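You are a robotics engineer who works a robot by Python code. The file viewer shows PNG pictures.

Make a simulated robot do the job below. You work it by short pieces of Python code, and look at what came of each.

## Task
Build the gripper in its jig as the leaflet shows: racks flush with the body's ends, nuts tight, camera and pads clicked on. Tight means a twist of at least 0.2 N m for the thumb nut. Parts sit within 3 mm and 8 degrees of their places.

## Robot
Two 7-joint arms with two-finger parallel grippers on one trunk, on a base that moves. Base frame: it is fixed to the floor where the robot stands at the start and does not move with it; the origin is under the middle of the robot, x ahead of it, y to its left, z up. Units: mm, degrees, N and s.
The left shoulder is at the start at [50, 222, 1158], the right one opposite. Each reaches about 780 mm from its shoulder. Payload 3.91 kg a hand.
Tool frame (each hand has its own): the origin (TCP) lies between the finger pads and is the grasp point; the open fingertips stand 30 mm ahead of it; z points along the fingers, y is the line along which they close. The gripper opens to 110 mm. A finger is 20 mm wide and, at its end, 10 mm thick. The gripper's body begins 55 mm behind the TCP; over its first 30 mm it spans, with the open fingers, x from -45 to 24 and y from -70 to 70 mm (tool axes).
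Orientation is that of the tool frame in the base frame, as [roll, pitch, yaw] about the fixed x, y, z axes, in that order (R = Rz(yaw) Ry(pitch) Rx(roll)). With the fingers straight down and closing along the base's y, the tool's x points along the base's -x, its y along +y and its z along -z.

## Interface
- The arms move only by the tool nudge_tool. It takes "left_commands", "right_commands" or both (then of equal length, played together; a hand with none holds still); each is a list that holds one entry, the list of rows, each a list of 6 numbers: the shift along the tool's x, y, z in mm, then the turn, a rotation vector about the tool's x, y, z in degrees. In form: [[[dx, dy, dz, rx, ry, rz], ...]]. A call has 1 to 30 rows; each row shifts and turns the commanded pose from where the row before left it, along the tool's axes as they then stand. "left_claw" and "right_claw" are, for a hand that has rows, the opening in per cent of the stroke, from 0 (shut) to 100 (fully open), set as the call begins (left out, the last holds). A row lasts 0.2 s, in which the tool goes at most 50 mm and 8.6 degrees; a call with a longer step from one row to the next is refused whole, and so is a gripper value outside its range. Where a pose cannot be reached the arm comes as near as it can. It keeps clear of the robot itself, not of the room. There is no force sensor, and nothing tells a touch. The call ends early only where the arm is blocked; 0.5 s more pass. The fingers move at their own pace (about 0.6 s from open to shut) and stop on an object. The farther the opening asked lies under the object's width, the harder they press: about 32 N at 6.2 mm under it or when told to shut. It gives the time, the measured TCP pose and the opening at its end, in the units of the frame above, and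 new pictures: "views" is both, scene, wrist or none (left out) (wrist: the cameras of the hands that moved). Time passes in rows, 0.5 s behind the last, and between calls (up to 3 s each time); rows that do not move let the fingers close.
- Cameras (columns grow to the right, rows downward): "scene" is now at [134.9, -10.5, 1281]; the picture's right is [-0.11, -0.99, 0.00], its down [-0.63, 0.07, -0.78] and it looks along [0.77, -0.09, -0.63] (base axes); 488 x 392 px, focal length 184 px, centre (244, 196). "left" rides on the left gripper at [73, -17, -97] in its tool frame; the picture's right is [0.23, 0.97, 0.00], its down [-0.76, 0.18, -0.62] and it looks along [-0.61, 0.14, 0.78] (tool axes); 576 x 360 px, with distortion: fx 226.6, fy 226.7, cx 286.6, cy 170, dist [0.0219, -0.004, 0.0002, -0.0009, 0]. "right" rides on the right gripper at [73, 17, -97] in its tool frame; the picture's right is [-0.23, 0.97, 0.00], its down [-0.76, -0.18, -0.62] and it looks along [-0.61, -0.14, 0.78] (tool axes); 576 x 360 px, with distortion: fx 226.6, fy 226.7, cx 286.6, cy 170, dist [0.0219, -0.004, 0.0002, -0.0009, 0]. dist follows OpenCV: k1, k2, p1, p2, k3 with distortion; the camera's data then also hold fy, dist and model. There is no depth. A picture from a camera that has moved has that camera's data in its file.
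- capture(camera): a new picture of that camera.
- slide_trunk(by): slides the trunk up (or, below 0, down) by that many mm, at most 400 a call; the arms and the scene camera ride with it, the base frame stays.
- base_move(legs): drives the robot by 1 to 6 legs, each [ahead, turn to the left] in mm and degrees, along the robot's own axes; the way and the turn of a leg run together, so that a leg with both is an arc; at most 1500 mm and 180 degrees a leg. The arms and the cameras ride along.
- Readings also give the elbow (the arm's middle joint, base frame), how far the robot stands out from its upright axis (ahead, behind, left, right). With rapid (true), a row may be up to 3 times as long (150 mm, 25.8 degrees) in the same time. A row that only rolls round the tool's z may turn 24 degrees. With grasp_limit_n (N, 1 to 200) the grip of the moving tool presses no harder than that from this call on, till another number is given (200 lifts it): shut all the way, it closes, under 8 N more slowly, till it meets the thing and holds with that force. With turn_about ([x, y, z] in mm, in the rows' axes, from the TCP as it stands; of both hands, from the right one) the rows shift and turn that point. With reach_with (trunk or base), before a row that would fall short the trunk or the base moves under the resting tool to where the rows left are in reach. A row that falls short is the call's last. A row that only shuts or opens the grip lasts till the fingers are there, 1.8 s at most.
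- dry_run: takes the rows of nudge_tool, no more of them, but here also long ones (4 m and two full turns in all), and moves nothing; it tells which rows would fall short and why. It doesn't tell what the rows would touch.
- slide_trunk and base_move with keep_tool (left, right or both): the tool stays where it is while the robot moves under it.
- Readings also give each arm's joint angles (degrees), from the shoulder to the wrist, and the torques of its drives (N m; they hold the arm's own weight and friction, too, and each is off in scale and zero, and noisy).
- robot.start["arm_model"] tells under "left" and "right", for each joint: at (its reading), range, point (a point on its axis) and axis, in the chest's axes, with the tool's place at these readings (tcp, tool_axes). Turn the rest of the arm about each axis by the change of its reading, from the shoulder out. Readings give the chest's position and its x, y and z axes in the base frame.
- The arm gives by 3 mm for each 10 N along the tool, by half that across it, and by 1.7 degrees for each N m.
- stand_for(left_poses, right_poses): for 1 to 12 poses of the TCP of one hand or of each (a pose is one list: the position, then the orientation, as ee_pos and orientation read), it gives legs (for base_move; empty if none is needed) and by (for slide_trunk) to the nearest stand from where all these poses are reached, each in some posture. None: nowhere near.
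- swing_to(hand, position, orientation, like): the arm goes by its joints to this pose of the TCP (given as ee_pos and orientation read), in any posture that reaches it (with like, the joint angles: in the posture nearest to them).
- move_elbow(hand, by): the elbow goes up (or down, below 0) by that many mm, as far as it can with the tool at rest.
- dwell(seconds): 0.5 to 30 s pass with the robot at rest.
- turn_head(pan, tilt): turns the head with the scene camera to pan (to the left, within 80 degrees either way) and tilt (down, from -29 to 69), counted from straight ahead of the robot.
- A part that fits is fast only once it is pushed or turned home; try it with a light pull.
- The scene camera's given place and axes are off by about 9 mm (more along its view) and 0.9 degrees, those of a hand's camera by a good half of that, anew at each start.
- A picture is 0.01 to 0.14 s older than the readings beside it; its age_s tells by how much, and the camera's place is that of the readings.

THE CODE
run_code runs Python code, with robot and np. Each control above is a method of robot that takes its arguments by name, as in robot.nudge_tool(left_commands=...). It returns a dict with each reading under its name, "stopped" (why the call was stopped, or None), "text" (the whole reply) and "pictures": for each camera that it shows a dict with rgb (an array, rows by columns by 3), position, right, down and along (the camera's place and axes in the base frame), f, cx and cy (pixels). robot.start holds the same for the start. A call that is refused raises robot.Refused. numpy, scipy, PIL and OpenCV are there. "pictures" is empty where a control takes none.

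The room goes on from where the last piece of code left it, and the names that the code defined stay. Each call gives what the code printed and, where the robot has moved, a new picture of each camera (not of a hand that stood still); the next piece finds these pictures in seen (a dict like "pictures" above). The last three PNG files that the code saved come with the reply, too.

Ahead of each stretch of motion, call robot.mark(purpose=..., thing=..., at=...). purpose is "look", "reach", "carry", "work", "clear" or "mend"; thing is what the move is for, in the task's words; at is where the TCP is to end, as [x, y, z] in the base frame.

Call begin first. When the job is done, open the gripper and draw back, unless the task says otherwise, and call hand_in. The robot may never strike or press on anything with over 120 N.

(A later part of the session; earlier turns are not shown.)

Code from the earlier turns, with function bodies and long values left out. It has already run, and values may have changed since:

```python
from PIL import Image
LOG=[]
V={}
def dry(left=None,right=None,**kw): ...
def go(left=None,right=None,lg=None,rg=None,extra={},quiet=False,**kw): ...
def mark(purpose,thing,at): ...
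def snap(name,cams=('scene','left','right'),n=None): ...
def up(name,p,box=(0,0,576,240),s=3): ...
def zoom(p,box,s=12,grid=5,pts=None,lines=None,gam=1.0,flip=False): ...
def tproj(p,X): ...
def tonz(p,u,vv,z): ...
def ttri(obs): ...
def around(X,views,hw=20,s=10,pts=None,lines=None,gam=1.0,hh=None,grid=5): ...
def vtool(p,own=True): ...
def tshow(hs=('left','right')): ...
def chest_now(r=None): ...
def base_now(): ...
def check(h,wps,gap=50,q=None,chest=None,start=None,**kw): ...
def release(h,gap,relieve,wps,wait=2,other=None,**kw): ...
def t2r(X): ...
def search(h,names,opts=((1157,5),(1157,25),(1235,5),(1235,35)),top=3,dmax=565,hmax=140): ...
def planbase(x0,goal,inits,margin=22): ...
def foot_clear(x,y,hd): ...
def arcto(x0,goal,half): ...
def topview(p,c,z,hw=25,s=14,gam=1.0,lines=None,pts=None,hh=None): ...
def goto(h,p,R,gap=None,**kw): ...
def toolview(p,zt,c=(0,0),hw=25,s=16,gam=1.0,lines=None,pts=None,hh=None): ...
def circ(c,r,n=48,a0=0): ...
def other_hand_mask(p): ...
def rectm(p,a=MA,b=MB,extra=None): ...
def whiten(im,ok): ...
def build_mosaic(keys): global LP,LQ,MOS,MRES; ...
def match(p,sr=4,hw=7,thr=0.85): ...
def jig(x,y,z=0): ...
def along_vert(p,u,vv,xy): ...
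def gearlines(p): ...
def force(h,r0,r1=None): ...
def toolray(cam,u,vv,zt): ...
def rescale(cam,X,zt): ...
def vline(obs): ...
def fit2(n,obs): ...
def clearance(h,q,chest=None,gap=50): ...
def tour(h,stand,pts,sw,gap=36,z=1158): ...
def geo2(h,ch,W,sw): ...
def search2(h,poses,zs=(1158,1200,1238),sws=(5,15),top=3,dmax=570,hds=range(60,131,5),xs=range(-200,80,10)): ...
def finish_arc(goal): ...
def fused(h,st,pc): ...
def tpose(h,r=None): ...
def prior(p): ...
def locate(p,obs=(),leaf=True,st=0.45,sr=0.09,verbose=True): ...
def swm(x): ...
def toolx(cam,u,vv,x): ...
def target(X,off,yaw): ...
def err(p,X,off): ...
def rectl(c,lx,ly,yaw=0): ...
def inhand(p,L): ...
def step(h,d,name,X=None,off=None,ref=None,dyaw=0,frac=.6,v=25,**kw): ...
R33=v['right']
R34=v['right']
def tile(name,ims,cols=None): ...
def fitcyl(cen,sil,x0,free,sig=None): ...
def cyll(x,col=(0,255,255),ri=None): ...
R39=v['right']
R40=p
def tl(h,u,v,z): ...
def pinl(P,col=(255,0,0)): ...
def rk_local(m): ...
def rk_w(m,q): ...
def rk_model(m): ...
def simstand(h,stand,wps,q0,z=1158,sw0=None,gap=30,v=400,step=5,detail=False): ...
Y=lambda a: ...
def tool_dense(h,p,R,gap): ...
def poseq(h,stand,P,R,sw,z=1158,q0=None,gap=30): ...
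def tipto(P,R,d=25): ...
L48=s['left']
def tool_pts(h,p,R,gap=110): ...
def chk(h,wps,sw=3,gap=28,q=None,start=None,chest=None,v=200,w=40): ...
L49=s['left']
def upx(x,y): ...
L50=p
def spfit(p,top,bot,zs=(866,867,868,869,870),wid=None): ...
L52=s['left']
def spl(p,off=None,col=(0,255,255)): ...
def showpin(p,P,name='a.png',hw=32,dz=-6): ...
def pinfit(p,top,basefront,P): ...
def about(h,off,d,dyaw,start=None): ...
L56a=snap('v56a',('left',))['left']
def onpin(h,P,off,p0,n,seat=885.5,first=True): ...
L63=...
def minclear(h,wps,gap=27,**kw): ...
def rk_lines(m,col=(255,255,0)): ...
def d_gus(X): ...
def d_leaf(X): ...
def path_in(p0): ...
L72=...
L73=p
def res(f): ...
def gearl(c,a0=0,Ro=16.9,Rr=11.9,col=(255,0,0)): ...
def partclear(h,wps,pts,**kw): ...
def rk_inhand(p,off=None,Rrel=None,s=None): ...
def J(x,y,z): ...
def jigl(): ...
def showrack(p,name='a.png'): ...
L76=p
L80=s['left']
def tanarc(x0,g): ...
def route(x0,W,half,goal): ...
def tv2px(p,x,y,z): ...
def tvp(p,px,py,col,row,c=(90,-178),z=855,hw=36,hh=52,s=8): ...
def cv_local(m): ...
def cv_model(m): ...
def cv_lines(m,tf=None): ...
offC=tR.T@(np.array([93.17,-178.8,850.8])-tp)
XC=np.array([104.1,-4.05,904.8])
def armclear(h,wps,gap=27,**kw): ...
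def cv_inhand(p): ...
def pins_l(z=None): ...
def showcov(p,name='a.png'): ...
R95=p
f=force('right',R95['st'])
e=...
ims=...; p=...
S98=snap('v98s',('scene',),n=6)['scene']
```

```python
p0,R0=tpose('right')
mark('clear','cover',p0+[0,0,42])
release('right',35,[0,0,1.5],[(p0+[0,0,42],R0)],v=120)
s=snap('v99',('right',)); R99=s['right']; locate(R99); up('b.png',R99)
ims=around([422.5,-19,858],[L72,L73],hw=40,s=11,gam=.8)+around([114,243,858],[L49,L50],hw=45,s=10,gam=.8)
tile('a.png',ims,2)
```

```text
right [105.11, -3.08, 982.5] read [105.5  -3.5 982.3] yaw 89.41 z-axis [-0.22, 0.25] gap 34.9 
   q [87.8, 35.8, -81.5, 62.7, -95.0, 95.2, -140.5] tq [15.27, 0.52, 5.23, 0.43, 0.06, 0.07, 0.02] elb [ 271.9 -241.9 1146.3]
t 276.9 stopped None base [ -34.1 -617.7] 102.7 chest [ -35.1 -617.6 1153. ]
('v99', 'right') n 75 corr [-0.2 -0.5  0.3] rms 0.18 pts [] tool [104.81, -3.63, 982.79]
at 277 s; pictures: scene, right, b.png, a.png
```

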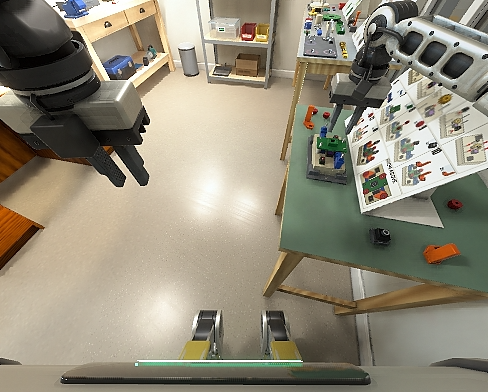

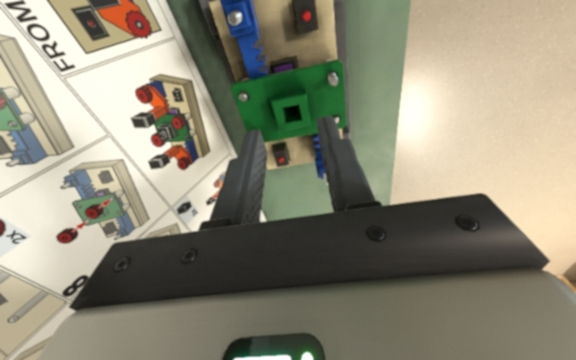

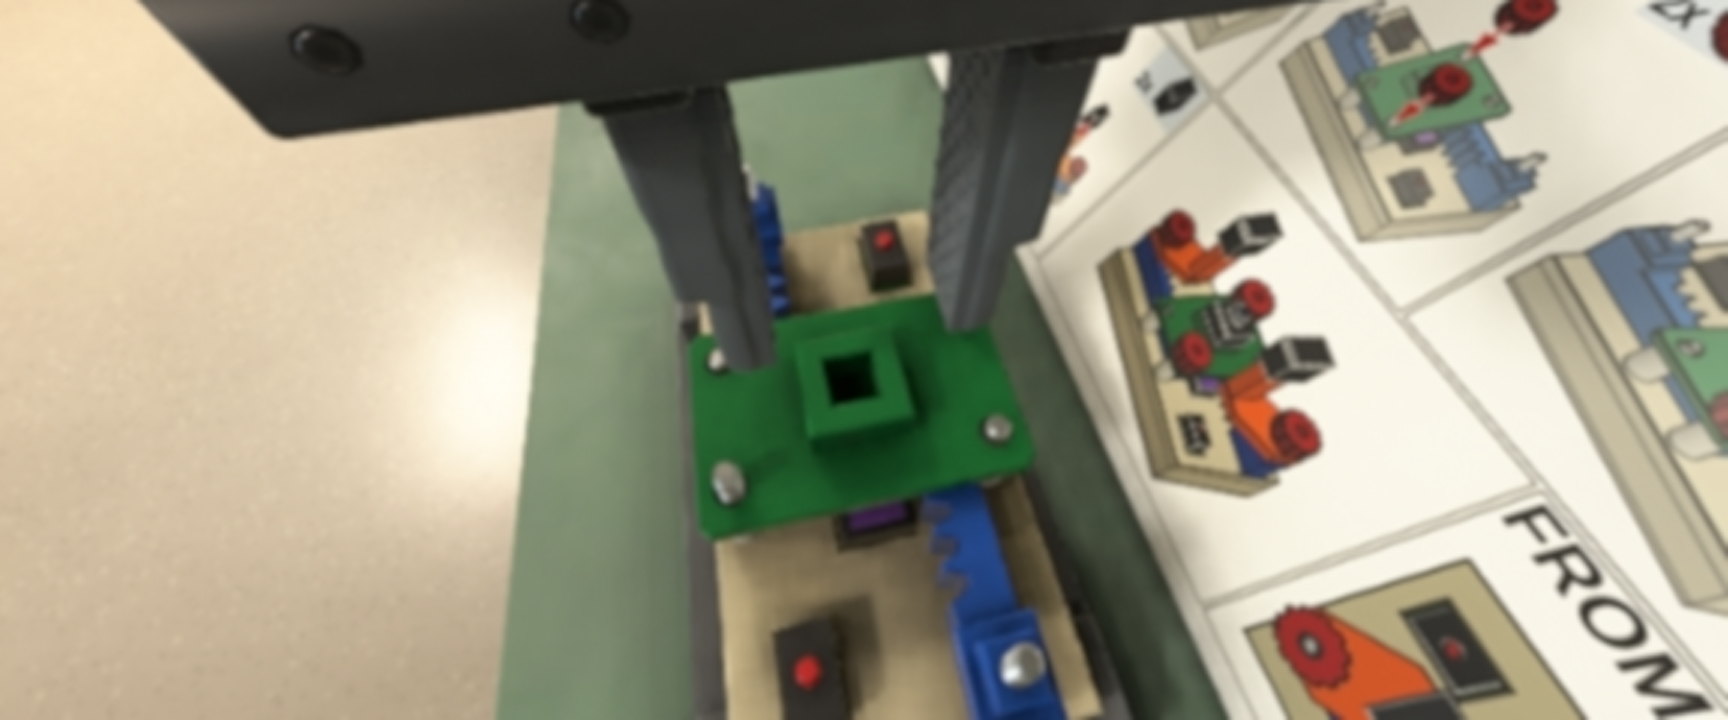

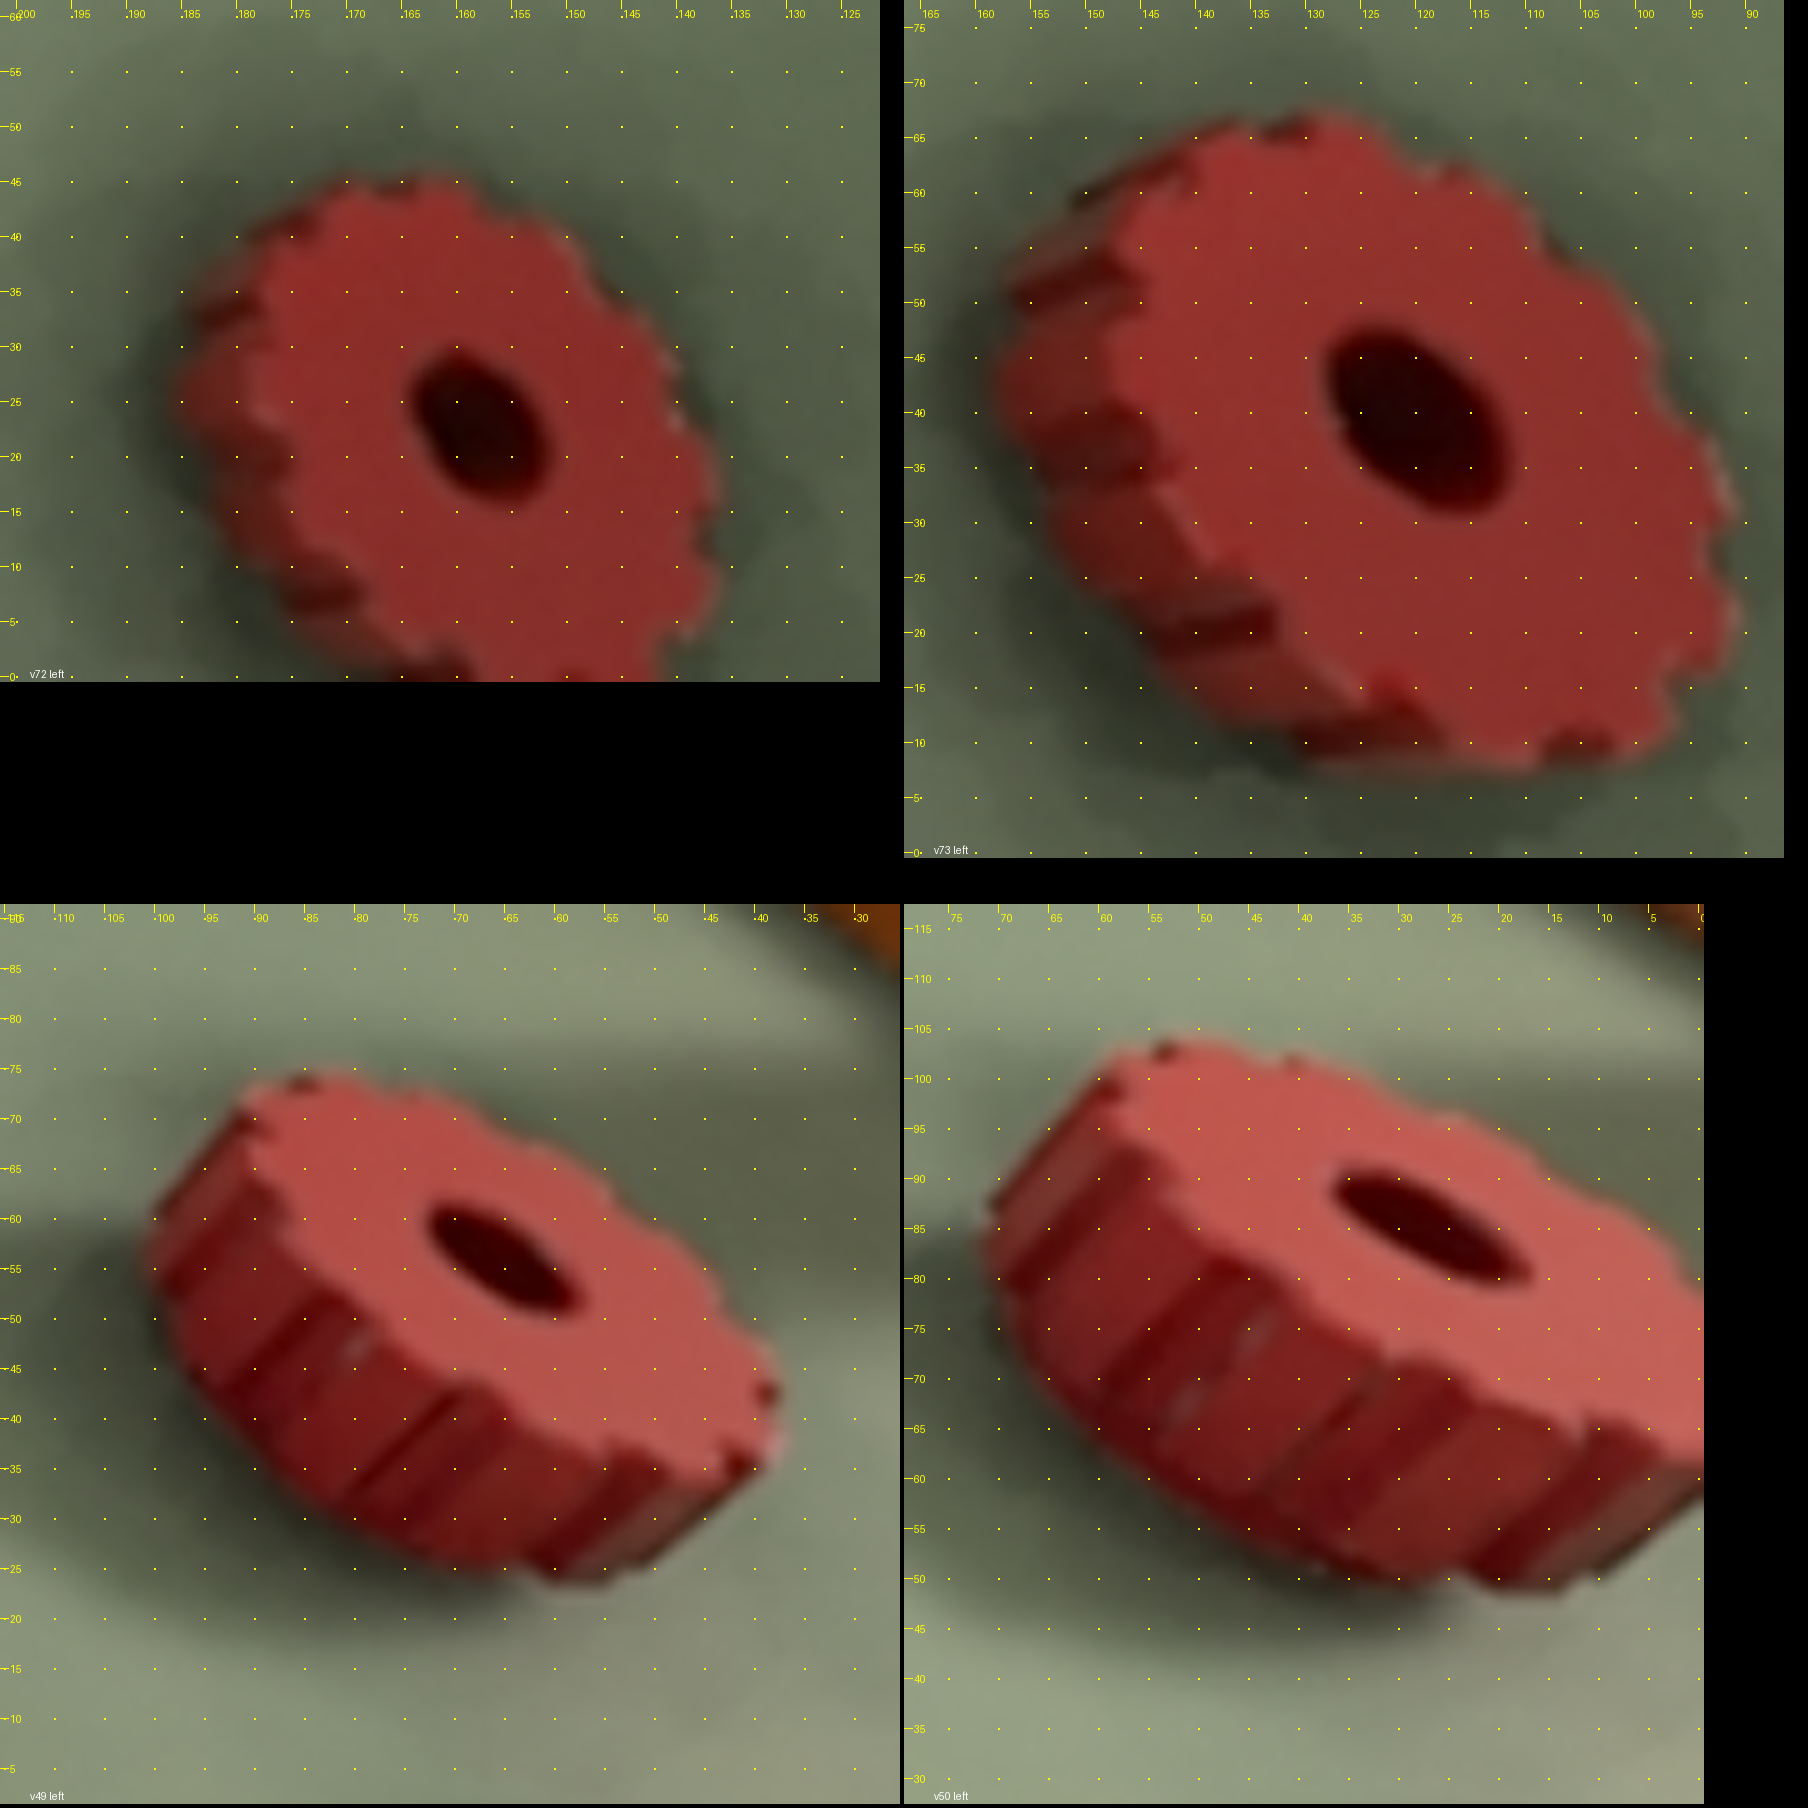

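```python
print(ttri([(L72,157.8,22.6),(L73,119.7,39.3)])); print(ttri([(L49,65,56),(L50,26.7,85),(L48,*upx(962,443))]))
print('lobe bottom',[np.round(tonz(L50,u,v,z),1) for u,v,z in ((69.5,77.5,852),(52,57.5,852),(14,48.5,852))])
def nutl(c,R=14.3,h=12,a0=None): return [(circ(np.array(c),R),(0,255,255)),(circ(np.array(c),3.4),(0,255,255)),(circ(np.array(c)-[0,0,h],R),(0,255,0))]
N3=tonz(L73,119.7,39.3,865); N2=tonz(L50,26.7,85,865); print(N3,N2)
R39n=R39; 
ims=[topview(L73,N3,865,hw=20,s=16,lines=nutl(N3,h=14)),topview(L50,N2,865,hw=20,hh=20,s=16,lines=nutl(N2,h=14)),topview(R40,(427,-118),865,hw=20,s=16),topview(R34,(427,-118),865,hw=20,s=16),topview(R33,(427,-118),865,hw=20,s=16),topview(L49,N2,865,hw=20,s=16,lines=nutl(N2,h=14))]
tile('a.png',ims,3)
```

```text
(array([421.8, -18.4, 865.5]), [0.1, 0.1])
(array([114.6, 242. , 865.8]), [0.3, 0.2, 0.4])
lobe bottom [array([125.2, 241. , 852. ]), array([121.5, 252.1, 852. ]), array([105.5, 249.4, 852. ])]
[421.9 -18.7 865. ] [113.7 241.  865. ]
at 277 s; pictures: a.png
```

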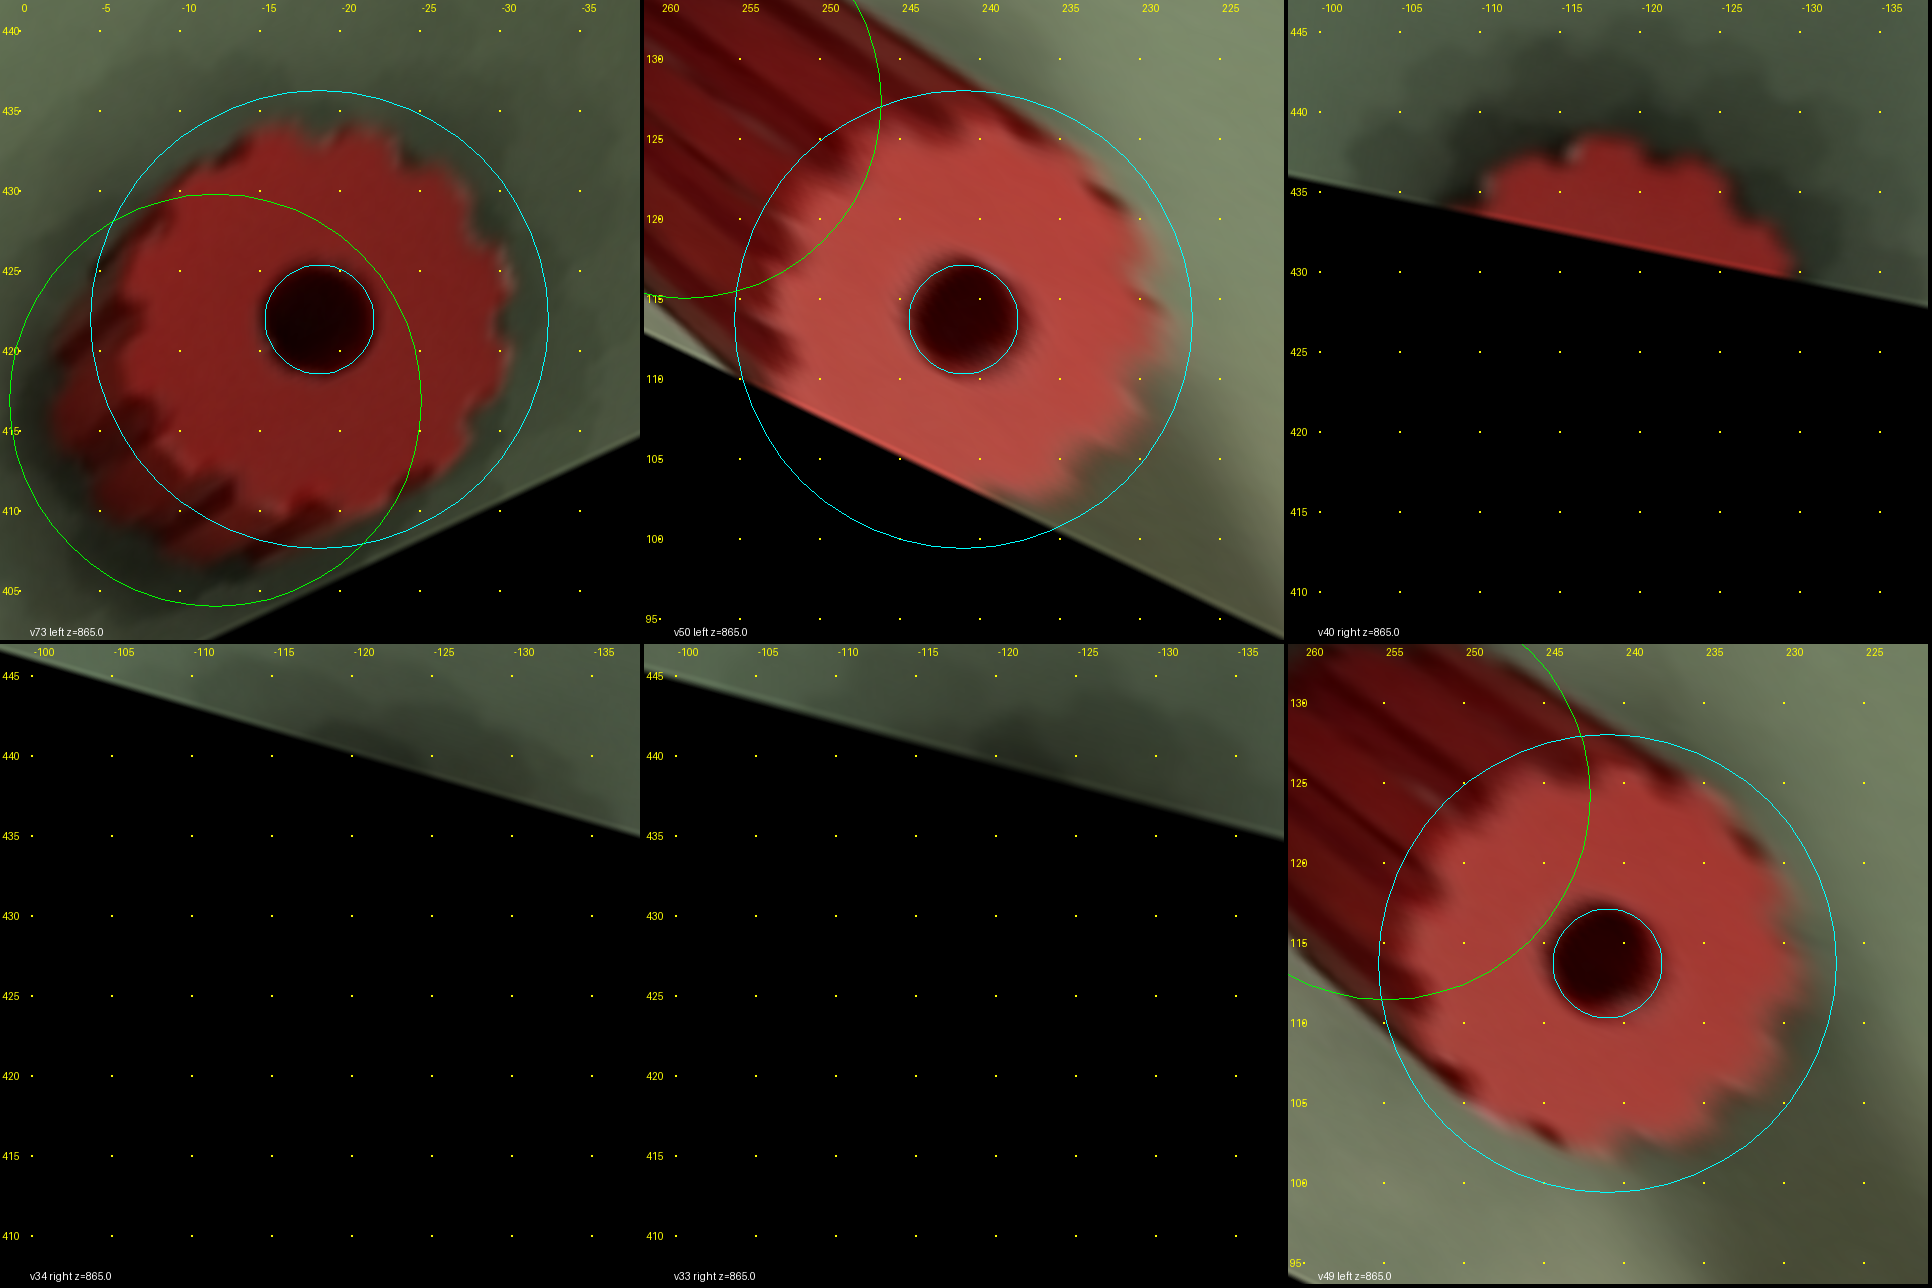

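```python
def d_gus(X):
    X=np.atleast_2d(X); P=X[:,[0,2]]; T=np.array([[186,853.],[369,853],[316,1080]]); ds=[]; ins=np.ones(len(X),bool)
    for a,b in zip(T,np.roll(T,-1,0)):
        e=b-a; t=np.clip((P-a)@e/(e@e),0,1); ds.append(np.linalg.norm(P-a-t[:,None]*e,axis=1)); ins&=(e[0]*(P-a)[:,1]-e[1]*(P-a)[:,0])>=0
    d=np.where(ins,0,np.min(ds,0)); dy=np.maximum(0,np.minimum(abs(X[:,1]-142),abs(X[:,1]+107))-3); return np.hypot(d,dy)
b=base_now(); cz=chest_now()[0][2]
for n,P in (('nut4',[426,-117.7,886]),('nut3',[421.8,-18.4,886])):
    print(n)
    for yaw in range(-120,100,20):
        row=[]
        for dz in (0,35):
            X,r=tool_dense('right',np.array(P)+[0,0,dz],Y(yaw),38); row.append(round((d_leaf(X)-r).min()))
        q,e_,c,mg=poseq('right',b,P,Y(yaw),12,cz); print('  ',yaw,row,'q7',round(q[6]),'ik',round(e_,1),'arm',round(c[0]),'wall',round(c[2]))
for sw in (0,12,25,40,55): print(sw,np.round(poseq('right',b,[421.8,-18.4,886],Y(40),sw,cz)[2]),np.round(poseq('right',b,[421.8,-18.4,886],Y(40),sw,cz)[0]))
```

```text
nut4
   -120 [7, 15] q7 38 ik 0.0 arm 49 wall 67
   -100 [14, 21] q7 18 ik 0.0 arm 49 wall 77
   -80 [10, 18] q7 -2 ik 0.0 arm 49 wall 77
   -60 [21, 26] q7 -22 ik 0.0 arm 49 wall 76
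   -40 [36, 41] q7 -42 ik 0.0 arm 49 wall 77
   -20 [7, 12] q7 -62 ik 0.0 arm 49 wall 77
   0 [-21, -13] q7 -82 ik 0.0 arm 49 wall 77
   20 [-11, -7] q7 -102 ik 0.0 arm 49 wall 77
   40 [18, 21] q7 -122 ik 0.0 arm 49 wall 77
   60 [10, 18] q7 -142 ik 0.1 arm 49 wall 76
   80 [14, 21] q7 -162 ik 0.0 arm 49 wall 77
nut3
   -120 [45, 37] q7 23 ik 0.0 arm 11 wall 71
   -100 [45, 37] q7 3 ik 0.0 arm 11 wall 91
   -80 [35, 37] q7 -17 ik 0.0 arm 11 wall 87
   -60 [42, 37] q7 -37 ik 0.0 arm 11 wall 80
   -40 [45, 37] q7 -57 ik 0.0 arm 11 wall 83
   -20 [40, 23] q7 -77 ik 0.0 arm 11 wall 94
   0 [30, 13] q7 -97 ik 0.0 arm 11 wall 112
   20 [29, 12] q7 -117 ik 0.0 arm 11 wall 94
   40 [19, 19] q7 -137 ik 0.0 arm 11 wall 83
   60 [7, 13] q7 -157 ik 0.1 arm 11 wall 80
   80 [22, 30] q7 -172 ik 4.9 arm 11 wall 85
0 [13. 19. 83.] [  76.   58.  -81.   39.  -93.   83. -137.]
12 [11. 19. 83.] [  83.   58.  -98.   39.  -81.   79. -137.]
25 [ 8. 19. 83.] [  91.   56. -117.   39.  -69.   74. -138.]
40 [ 6. 19. 83.] [  98.   53. -137.   39.  -54.   70. -141.]
55 [  4.   3. 108.] [ 103.   50. -147.   39.  -38.   66. -144.]
at 277 s; pictures: none, as the robot has not moved
```

```python
N4=np.array([426,-117.7,865.3]); GN=N4+[0,0,20.7]; Rn=Y(80)
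wps=[([125,-150,1005],Y(86)),([215,-278,1005],Y(82)),([330,-294,1000],Rn),([435,-262,975],Rn),([440,-170,940],Rn),(GN+[2,-5,34],Rn),(GN+[0,0,26],Rn,100)]
ac=armclear('right',wps+[(GN,Rn)],gap=38,v=200); print(ac); check('right',wps+[(GN,Rn)],gap=38,v=200); t=dry(right=wps+[(GN,Rn)],v=200)
if 'every row' in t and ac[0][0]>8 and ac[0][1]>10:
    mark('reach','thumb nut',GN)
    go(right=wps,rg=38,v=200)
    s=snap('v100',('right',)); R100=s['right']; locate(R100)
    def nutl(c,R=12.4,h=11,a0=None): return [(circ(np.array(c),R),(0,255,255)),(circ(np.array(c),3.5),(0,255,255)),(circ(np.array(c)-[0,0,h],R),(0,255,0))]
    tile('a.png',[topview(R100,N4,N4[2],hw=22,s=18,lines=nutl(N4),gam=.8)]+around(N4,[R100],hw=28,s=14,gam=.8),2)
```

```text
(array([12.4, 14.1, 50.8]), array([111., -44., 989.]))
right ik err 0.0 0.0 clear arm/tool/wall [12.4 14.1 50.8] joint margins [82. 34. 57.  7. 69. 16. 10.] end q [  77.   82.  -90.   77.  -89.   77. -162.] elbow [ 442.9 -398.8 1139.3]
rows 21 every row is in reach
right [427.45, -117.52, 913.17] read [ 427.8 -118.4  913.7] yaw 80.13 z-axis [0.45, -0.06] gap 37.6 
   q [76.8, 82.5, -85.0, 77.7, -90.4, 81.8, -162.5] tq [7.23, 2.81, 5.82, -0.39, 0.0, -0.12, -0.04] elb [ 443.9 -401.  1145.8]
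t 281.4 stopped None base [ -34.1 -617.7] 102.7 chest [ -35.7 -619.6 1156.3]
('v100', 'right') no landmarks; tool [427.46, -117.53, 913.17]
at 281 s; pictures: scene, right, a.png
```

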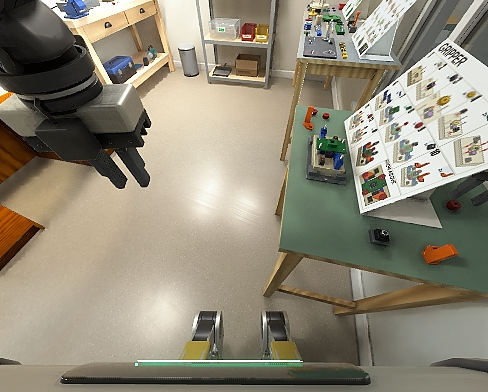

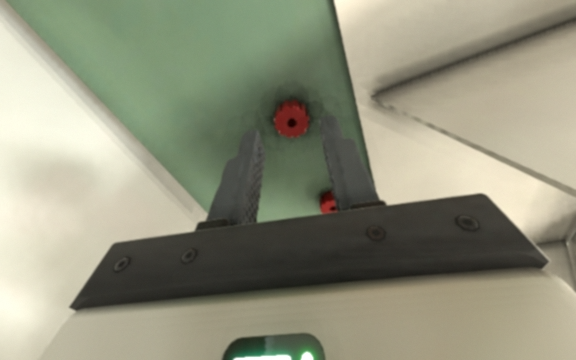

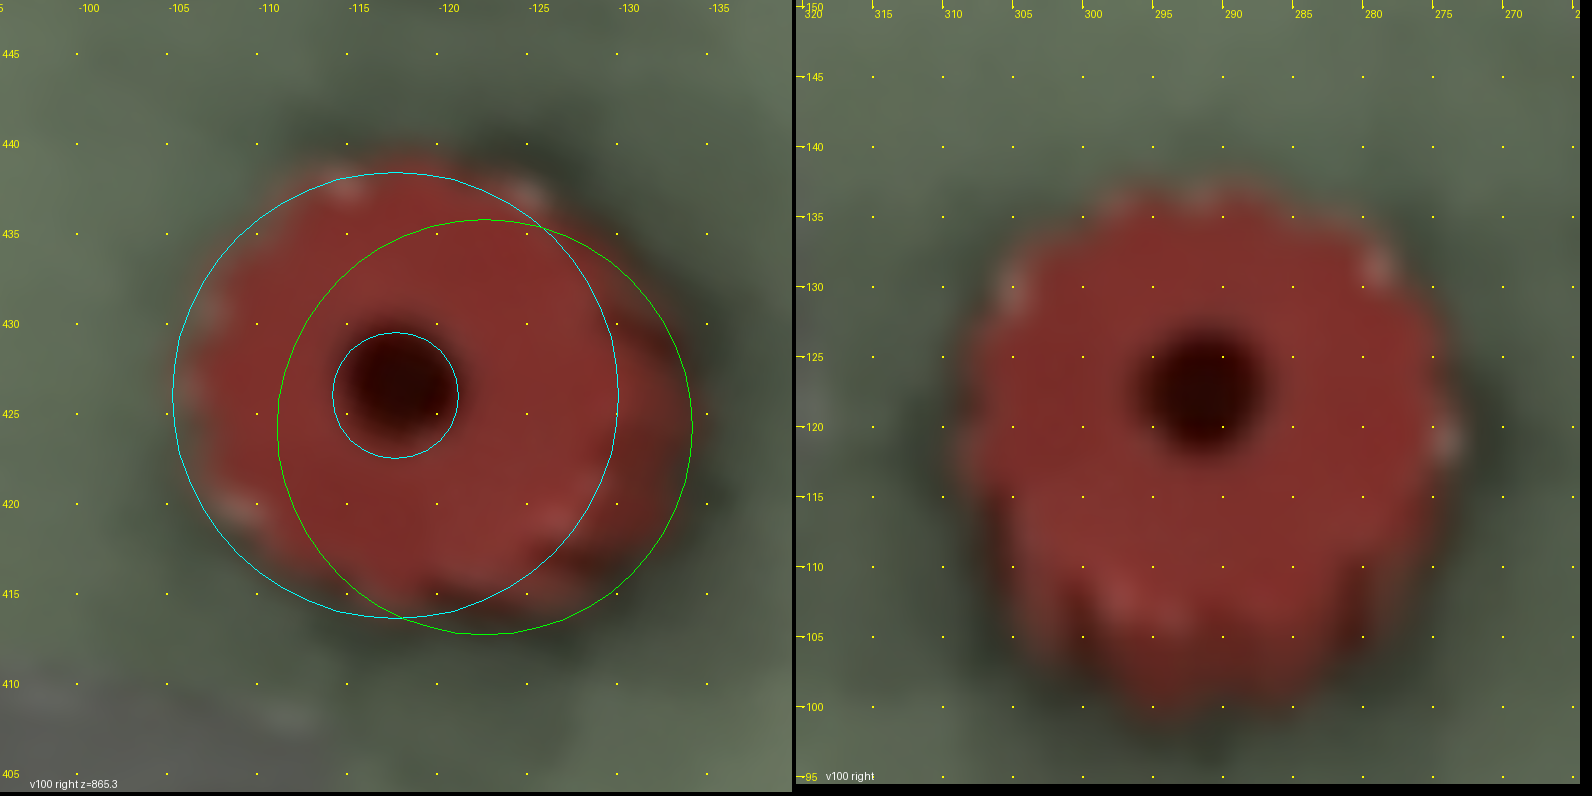

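```python
import inspect
tshow()
```

```text
left [-257.62, -352.99, 1077.37] read [-258.2 -354.  1076.4] yaw -73.04 z-axis [-0.34, 0.39] gap 24.1 
   q [109.4, 49.9, -85.5, 129.5, -68.2, 96.9, 85.8] tq [8.13, -1.73, 4.08, -2.0, -0.18, 0.0, 0.13] elb [-512.8 -474.  1228.5]
right [427.45, -117.52, 913.17] read [ 427.8 -118.4  913.7] yaw 80.13 z-axis [0.45, -0.06] gap 37.6 
   q [76.8, 82.5, -85.0, 77.7, -90.4, 81.8, -162.5] tq [7.23, 2.81, 5.82, -0.39, 0.0, -0.12, -0.04] elb [ 443.9 -401.  1145.8]
t 281.4 stopped None base [ -34.1 -617.7] 102.7 chest [ -35.7 -619.6 1156.3]
at 281 s; pictures: none, as the robot has not moved
```

```python
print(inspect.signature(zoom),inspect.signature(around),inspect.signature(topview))
p=V['v100']['right']
up('a.png',p)
c=[426.8,-118.1,865.3]
tile('b.png',around(c,[p],hw=32,s=13,lines=nutl(c))+around(c,[p],hw=32,s=13),2)
print(MOS.shape if hasattr(MOS,'shape') else MOS.size)
Image.fromarray(np.array(MOS).astype(np.uint8)).save('c.png')
```

```text
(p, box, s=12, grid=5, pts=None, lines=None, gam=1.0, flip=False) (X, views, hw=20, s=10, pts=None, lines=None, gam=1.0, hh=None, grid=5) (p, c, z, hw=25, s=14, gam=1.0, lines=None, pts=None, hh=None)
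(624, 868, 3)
at 281 s; pictures: a.png, b.png, c.png
```

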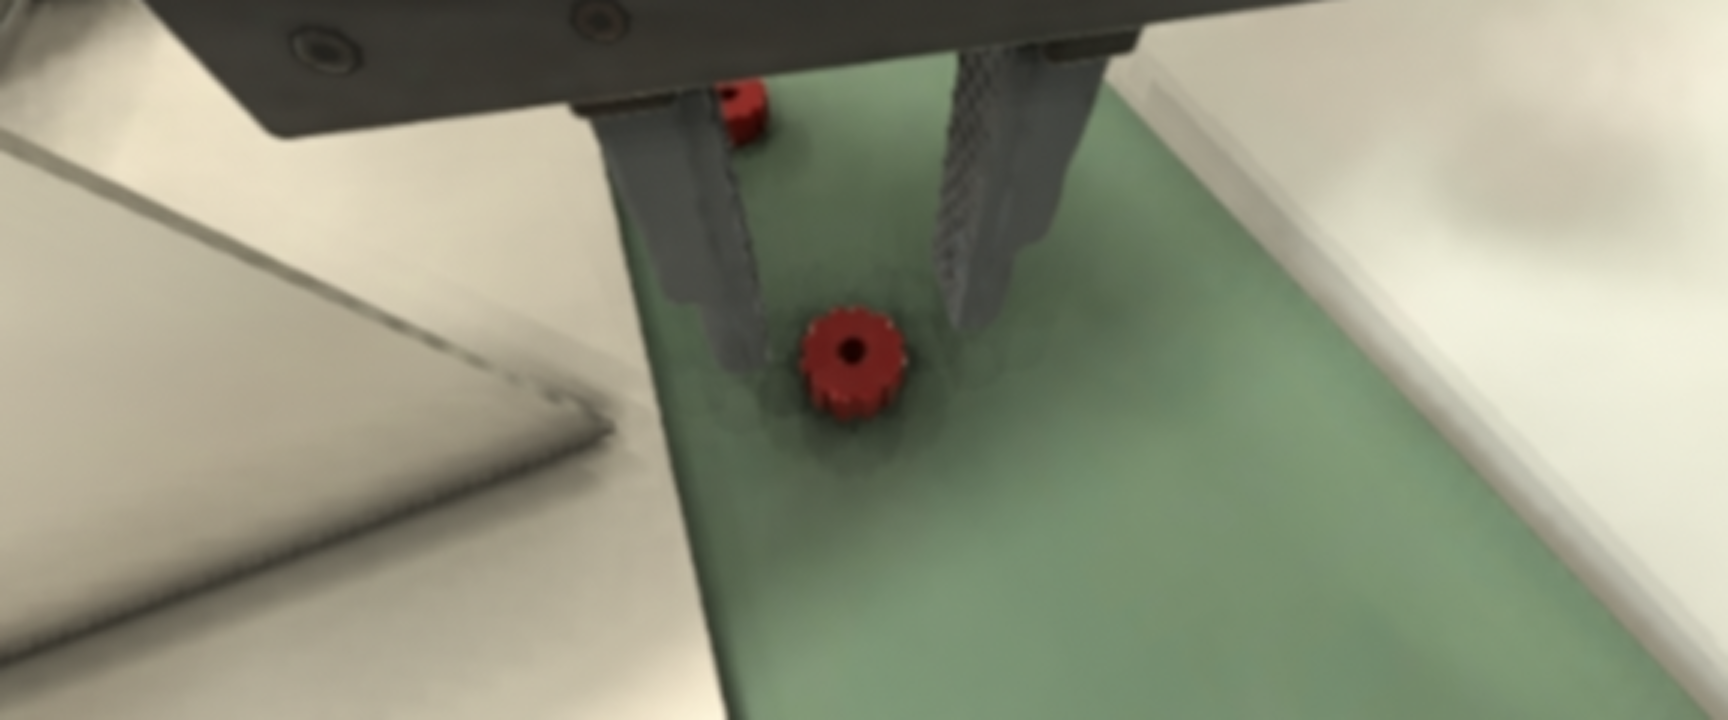

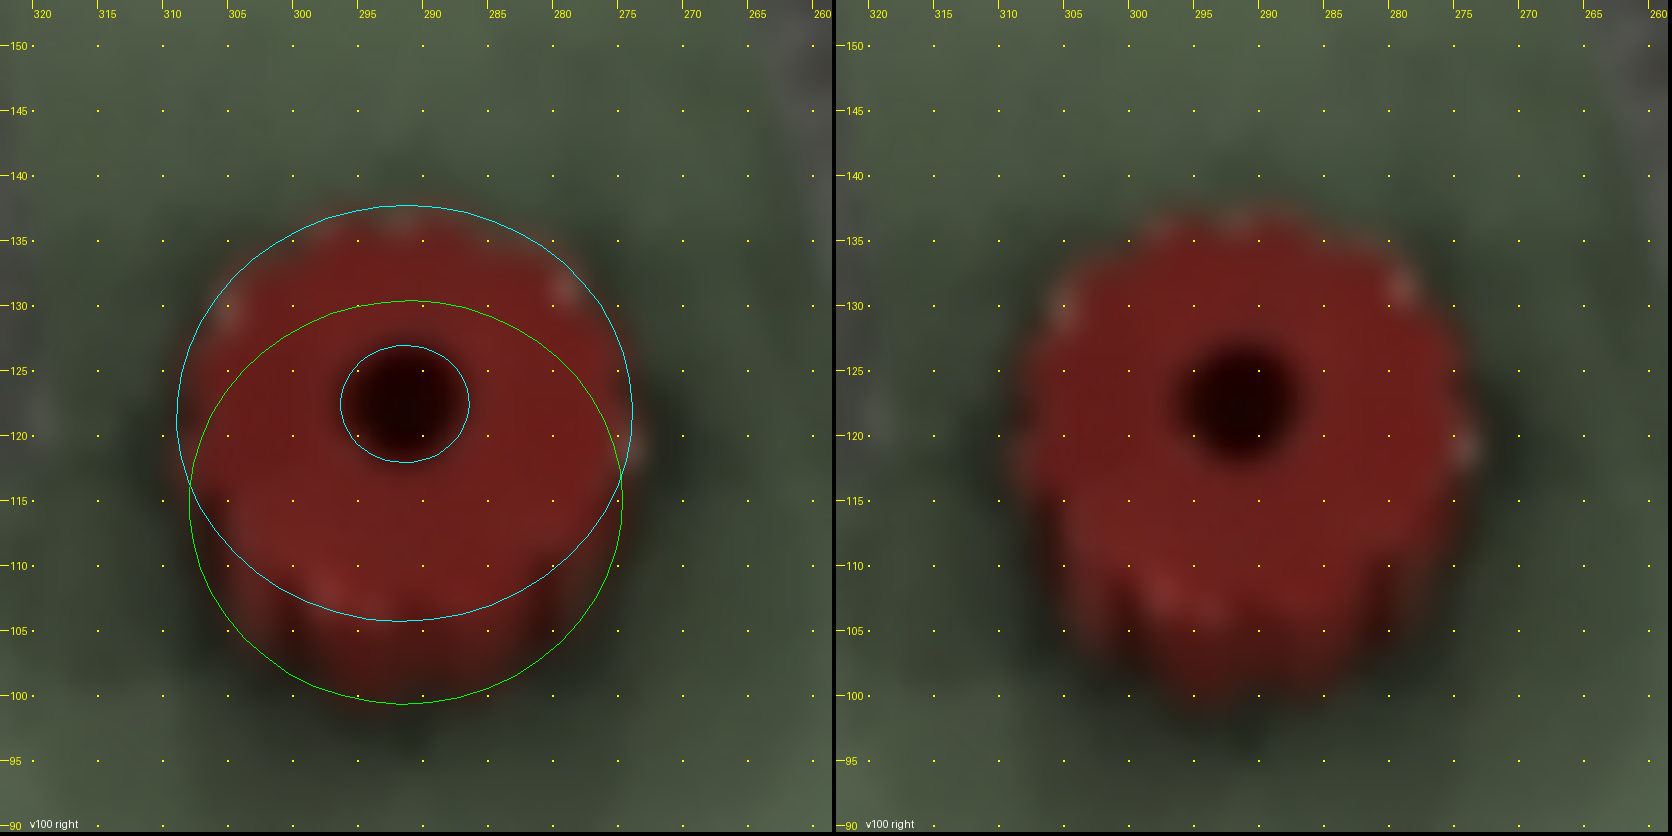

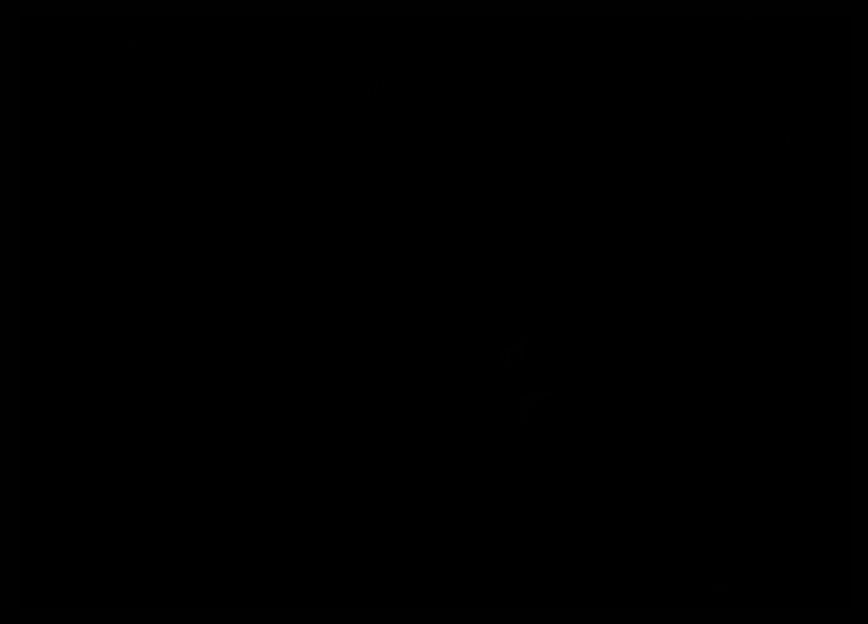

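```python
M=np.clip(np.array(MOS),0,1)*255
im=Image.fromarray(M.astype(np.uint8)); im=im.resize((im.width*2,im.height*2),Image.LANCZOS); im.save('c.png')
```

```text
at 281 s; pictures: c.png
```

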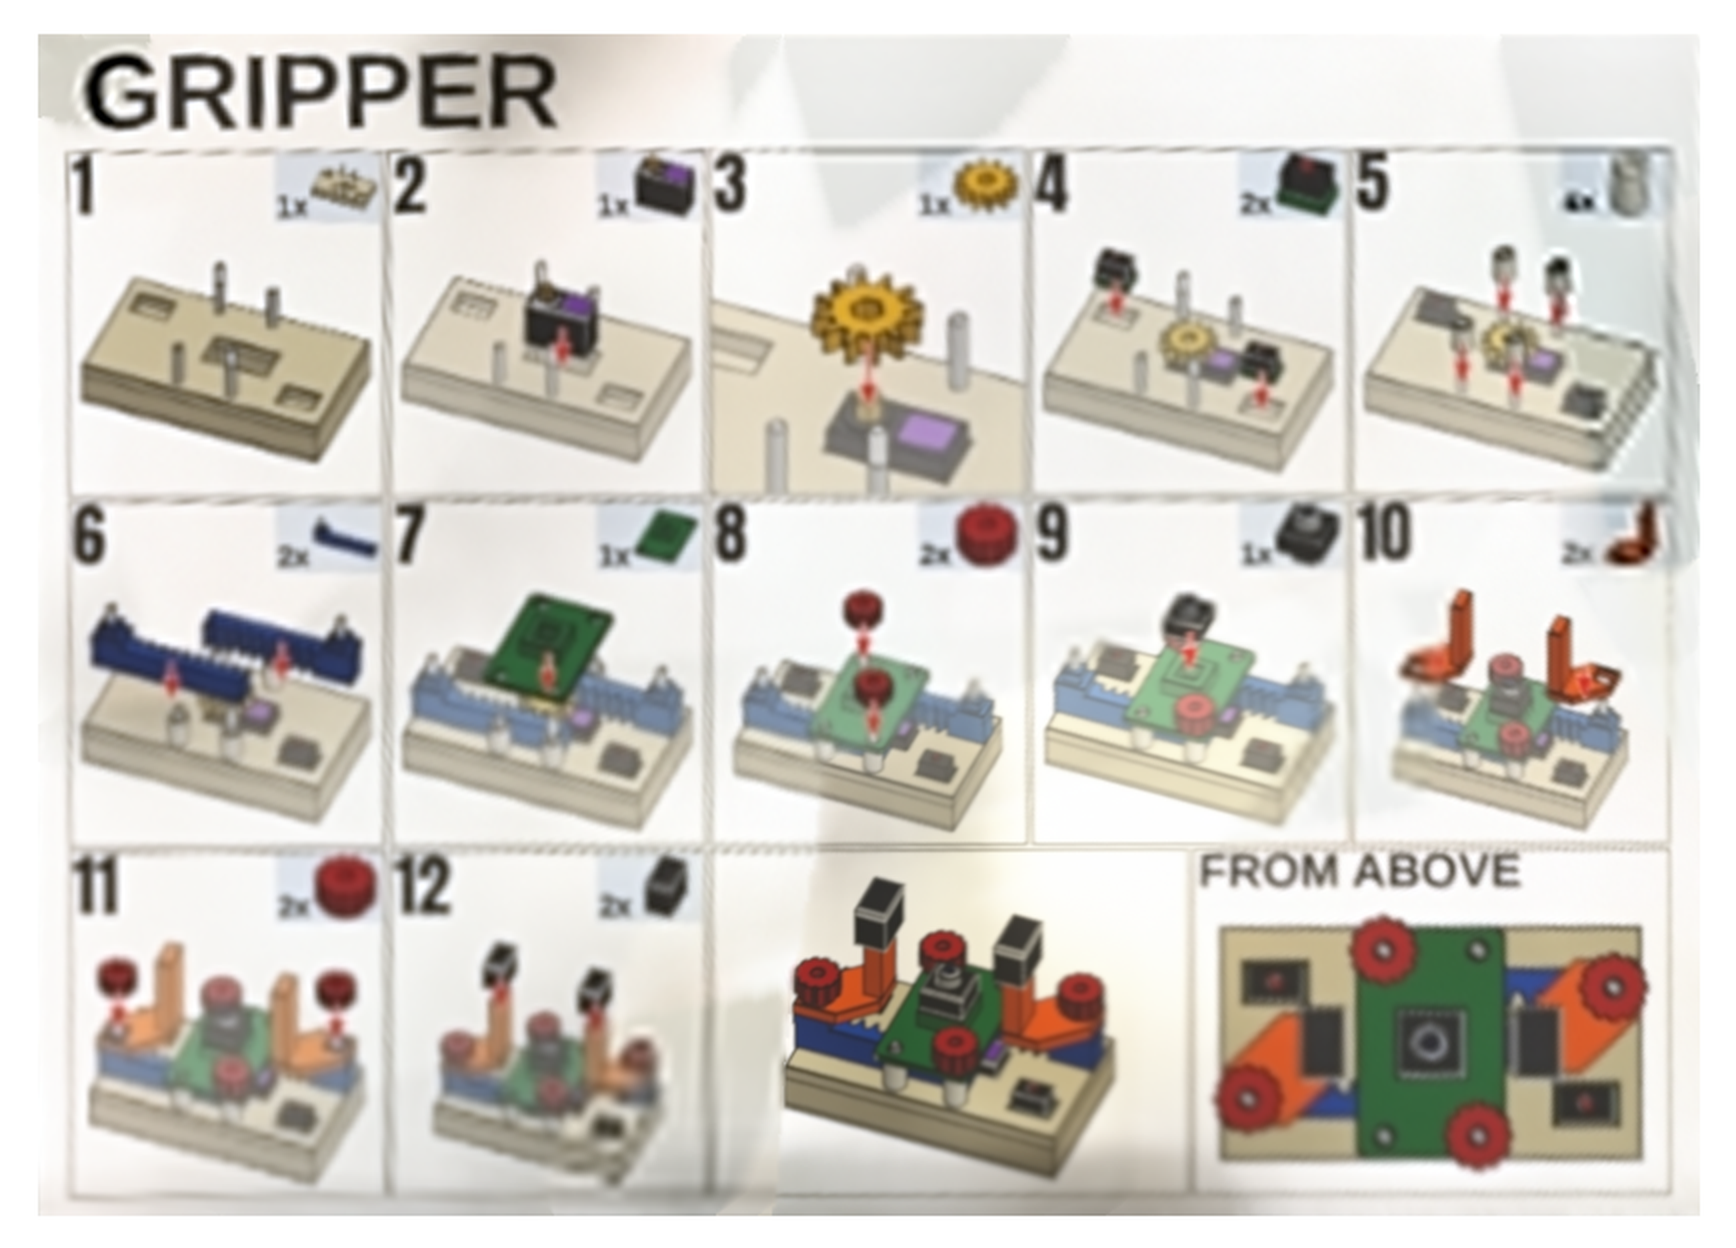

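```python
p=V['v100']['right']; tp,tR=vtool(p); print(tp,tpose('right')[0])
N4=tonz(p,291.4,122.6,865.3); print(N4, tR.T@(N4-tp))
offN=np.array([0,0,22.7])
e=err(p,N4,offN)
wp=[(tpose('right')[0]+e,tpose('right')[1])]
print(armclear('right',wp,gap=38),minclear('right',wp,gap=38))
T=np.array([l['right_joint torques'] for l in LOG]); print(T[-30:,6], T[:,6].std())
print(robot.capture(camera='right').keys())
```

```text
[ 427.5 -117.5  913.2] [ 427.5 -117.5  913.2]
[ 426.8 -118.   865.3] [ 0.6  0.9 47.9]
part at [427.63, -117.54, 890.47] yaw 80.12 error [-0.84, -0.42, -25.17]
(array([41.4, 14.7, 76.8]), array([ 427., -118.,  913.])) [  14.8  426.6 -117.9  888.5]
[-0.   0.   0.   0.   0.   0.   0.   0.  -0.  -0.  -0.   0.   0.  -0.   0.  -0.  -0.  -0.   0.1 -0.1 -0.  -0.   0.   0.   0.1  0.   0.  -0.   0.  -0. ] 0.0257235846281666
dict_keys(['stopped', 'text', 'taken', 'pictures'])
at 281 s; pictures: none, as the robot has not moved
```

```python
mark('reach','thumb nut',N4+[0,0,22.7])
p101,e=step('right',e,'v101',N4,offN,ref=p,v=45,frac=.4)
def redfit(p,guess,rad=9):
    """centre of the dark hole near the guess (pixel)"""
    a=p['rgb'].astype(float); u0,v0=guess
    for it in range(4):
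        U,Vv=np.meshgrid(np.arange(int(u0)-rad,int(u0)+rad+2),np.arange(int(v0)-rad,int(v0)+rad+2)); r=a[Vv,U,0]; m=np.hypot(U-u0,Vv-v0)<rad
        lo,hi=r[m].min(),np.percentile(r[m],80); w=np.clip((hi*.8+lo*.2-r)/(.6*(hi-lo)),0,1)*m
        u0,v0=(w*U).sum()/w.sum(),(w*Vv).sum()/w.sum()
    return u0,v0,np.sqrt(w.sum()/np.pi)
h0=redfit(p,(291.4,122.6)); h1=redfit(p101,tproj(p101,N4)[0],10); print(h0,h1,tproj(p101,N4))
print(ttri([(p,*h0[:2]),(p101,*h1[:2])]))
up('a.png',p101)
tile('b.png',around(N4,[p101],hw=36,s=12,lines=nutl(N4))+around(N4,[p101],hw=36,s=12),2)
```

```text
right [425.18, -117.23, 887.82] read [ 425.1 -117.6  887.2] yaw 80.17 z-axis [0.41, 0.03] gap 37.6 
   q [73.9, 81.6, -86.3, 77.0, -90.0, 77.5, -162.3] tq [7.37, 3.25, 5.7, 0.02, 0.02, -0.08, 0.02] elb [ 442.  -398.1 1138.7]
t 282.6 stopped None base [ -34.1 -617.7] 102.7 chest [ -35.6 -619.5 1156.3]
('v101', 'right') no landmarks; tool [425.19, -117.23, 887.82]
part at [425.35, -117.22, 865.12] yaw 80.13 error [1.44, -0.74, 0.18]
force ([0.2, 0.3, -0.1], 0.05)
(np.float64(291.4300034566194), np.float64(122.48565502938126), np.float64(4.380045901418792)) (np.float64(288.982377761231), np.float64(142.62918838421444), np.float64(4.743361994158014)) [[288.1 142.4]]
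(array([ 426.3, -118.5,  866.6]), [0.3, 0.3])
at 283 s; pictures: scene, right, a.png, b.png
```

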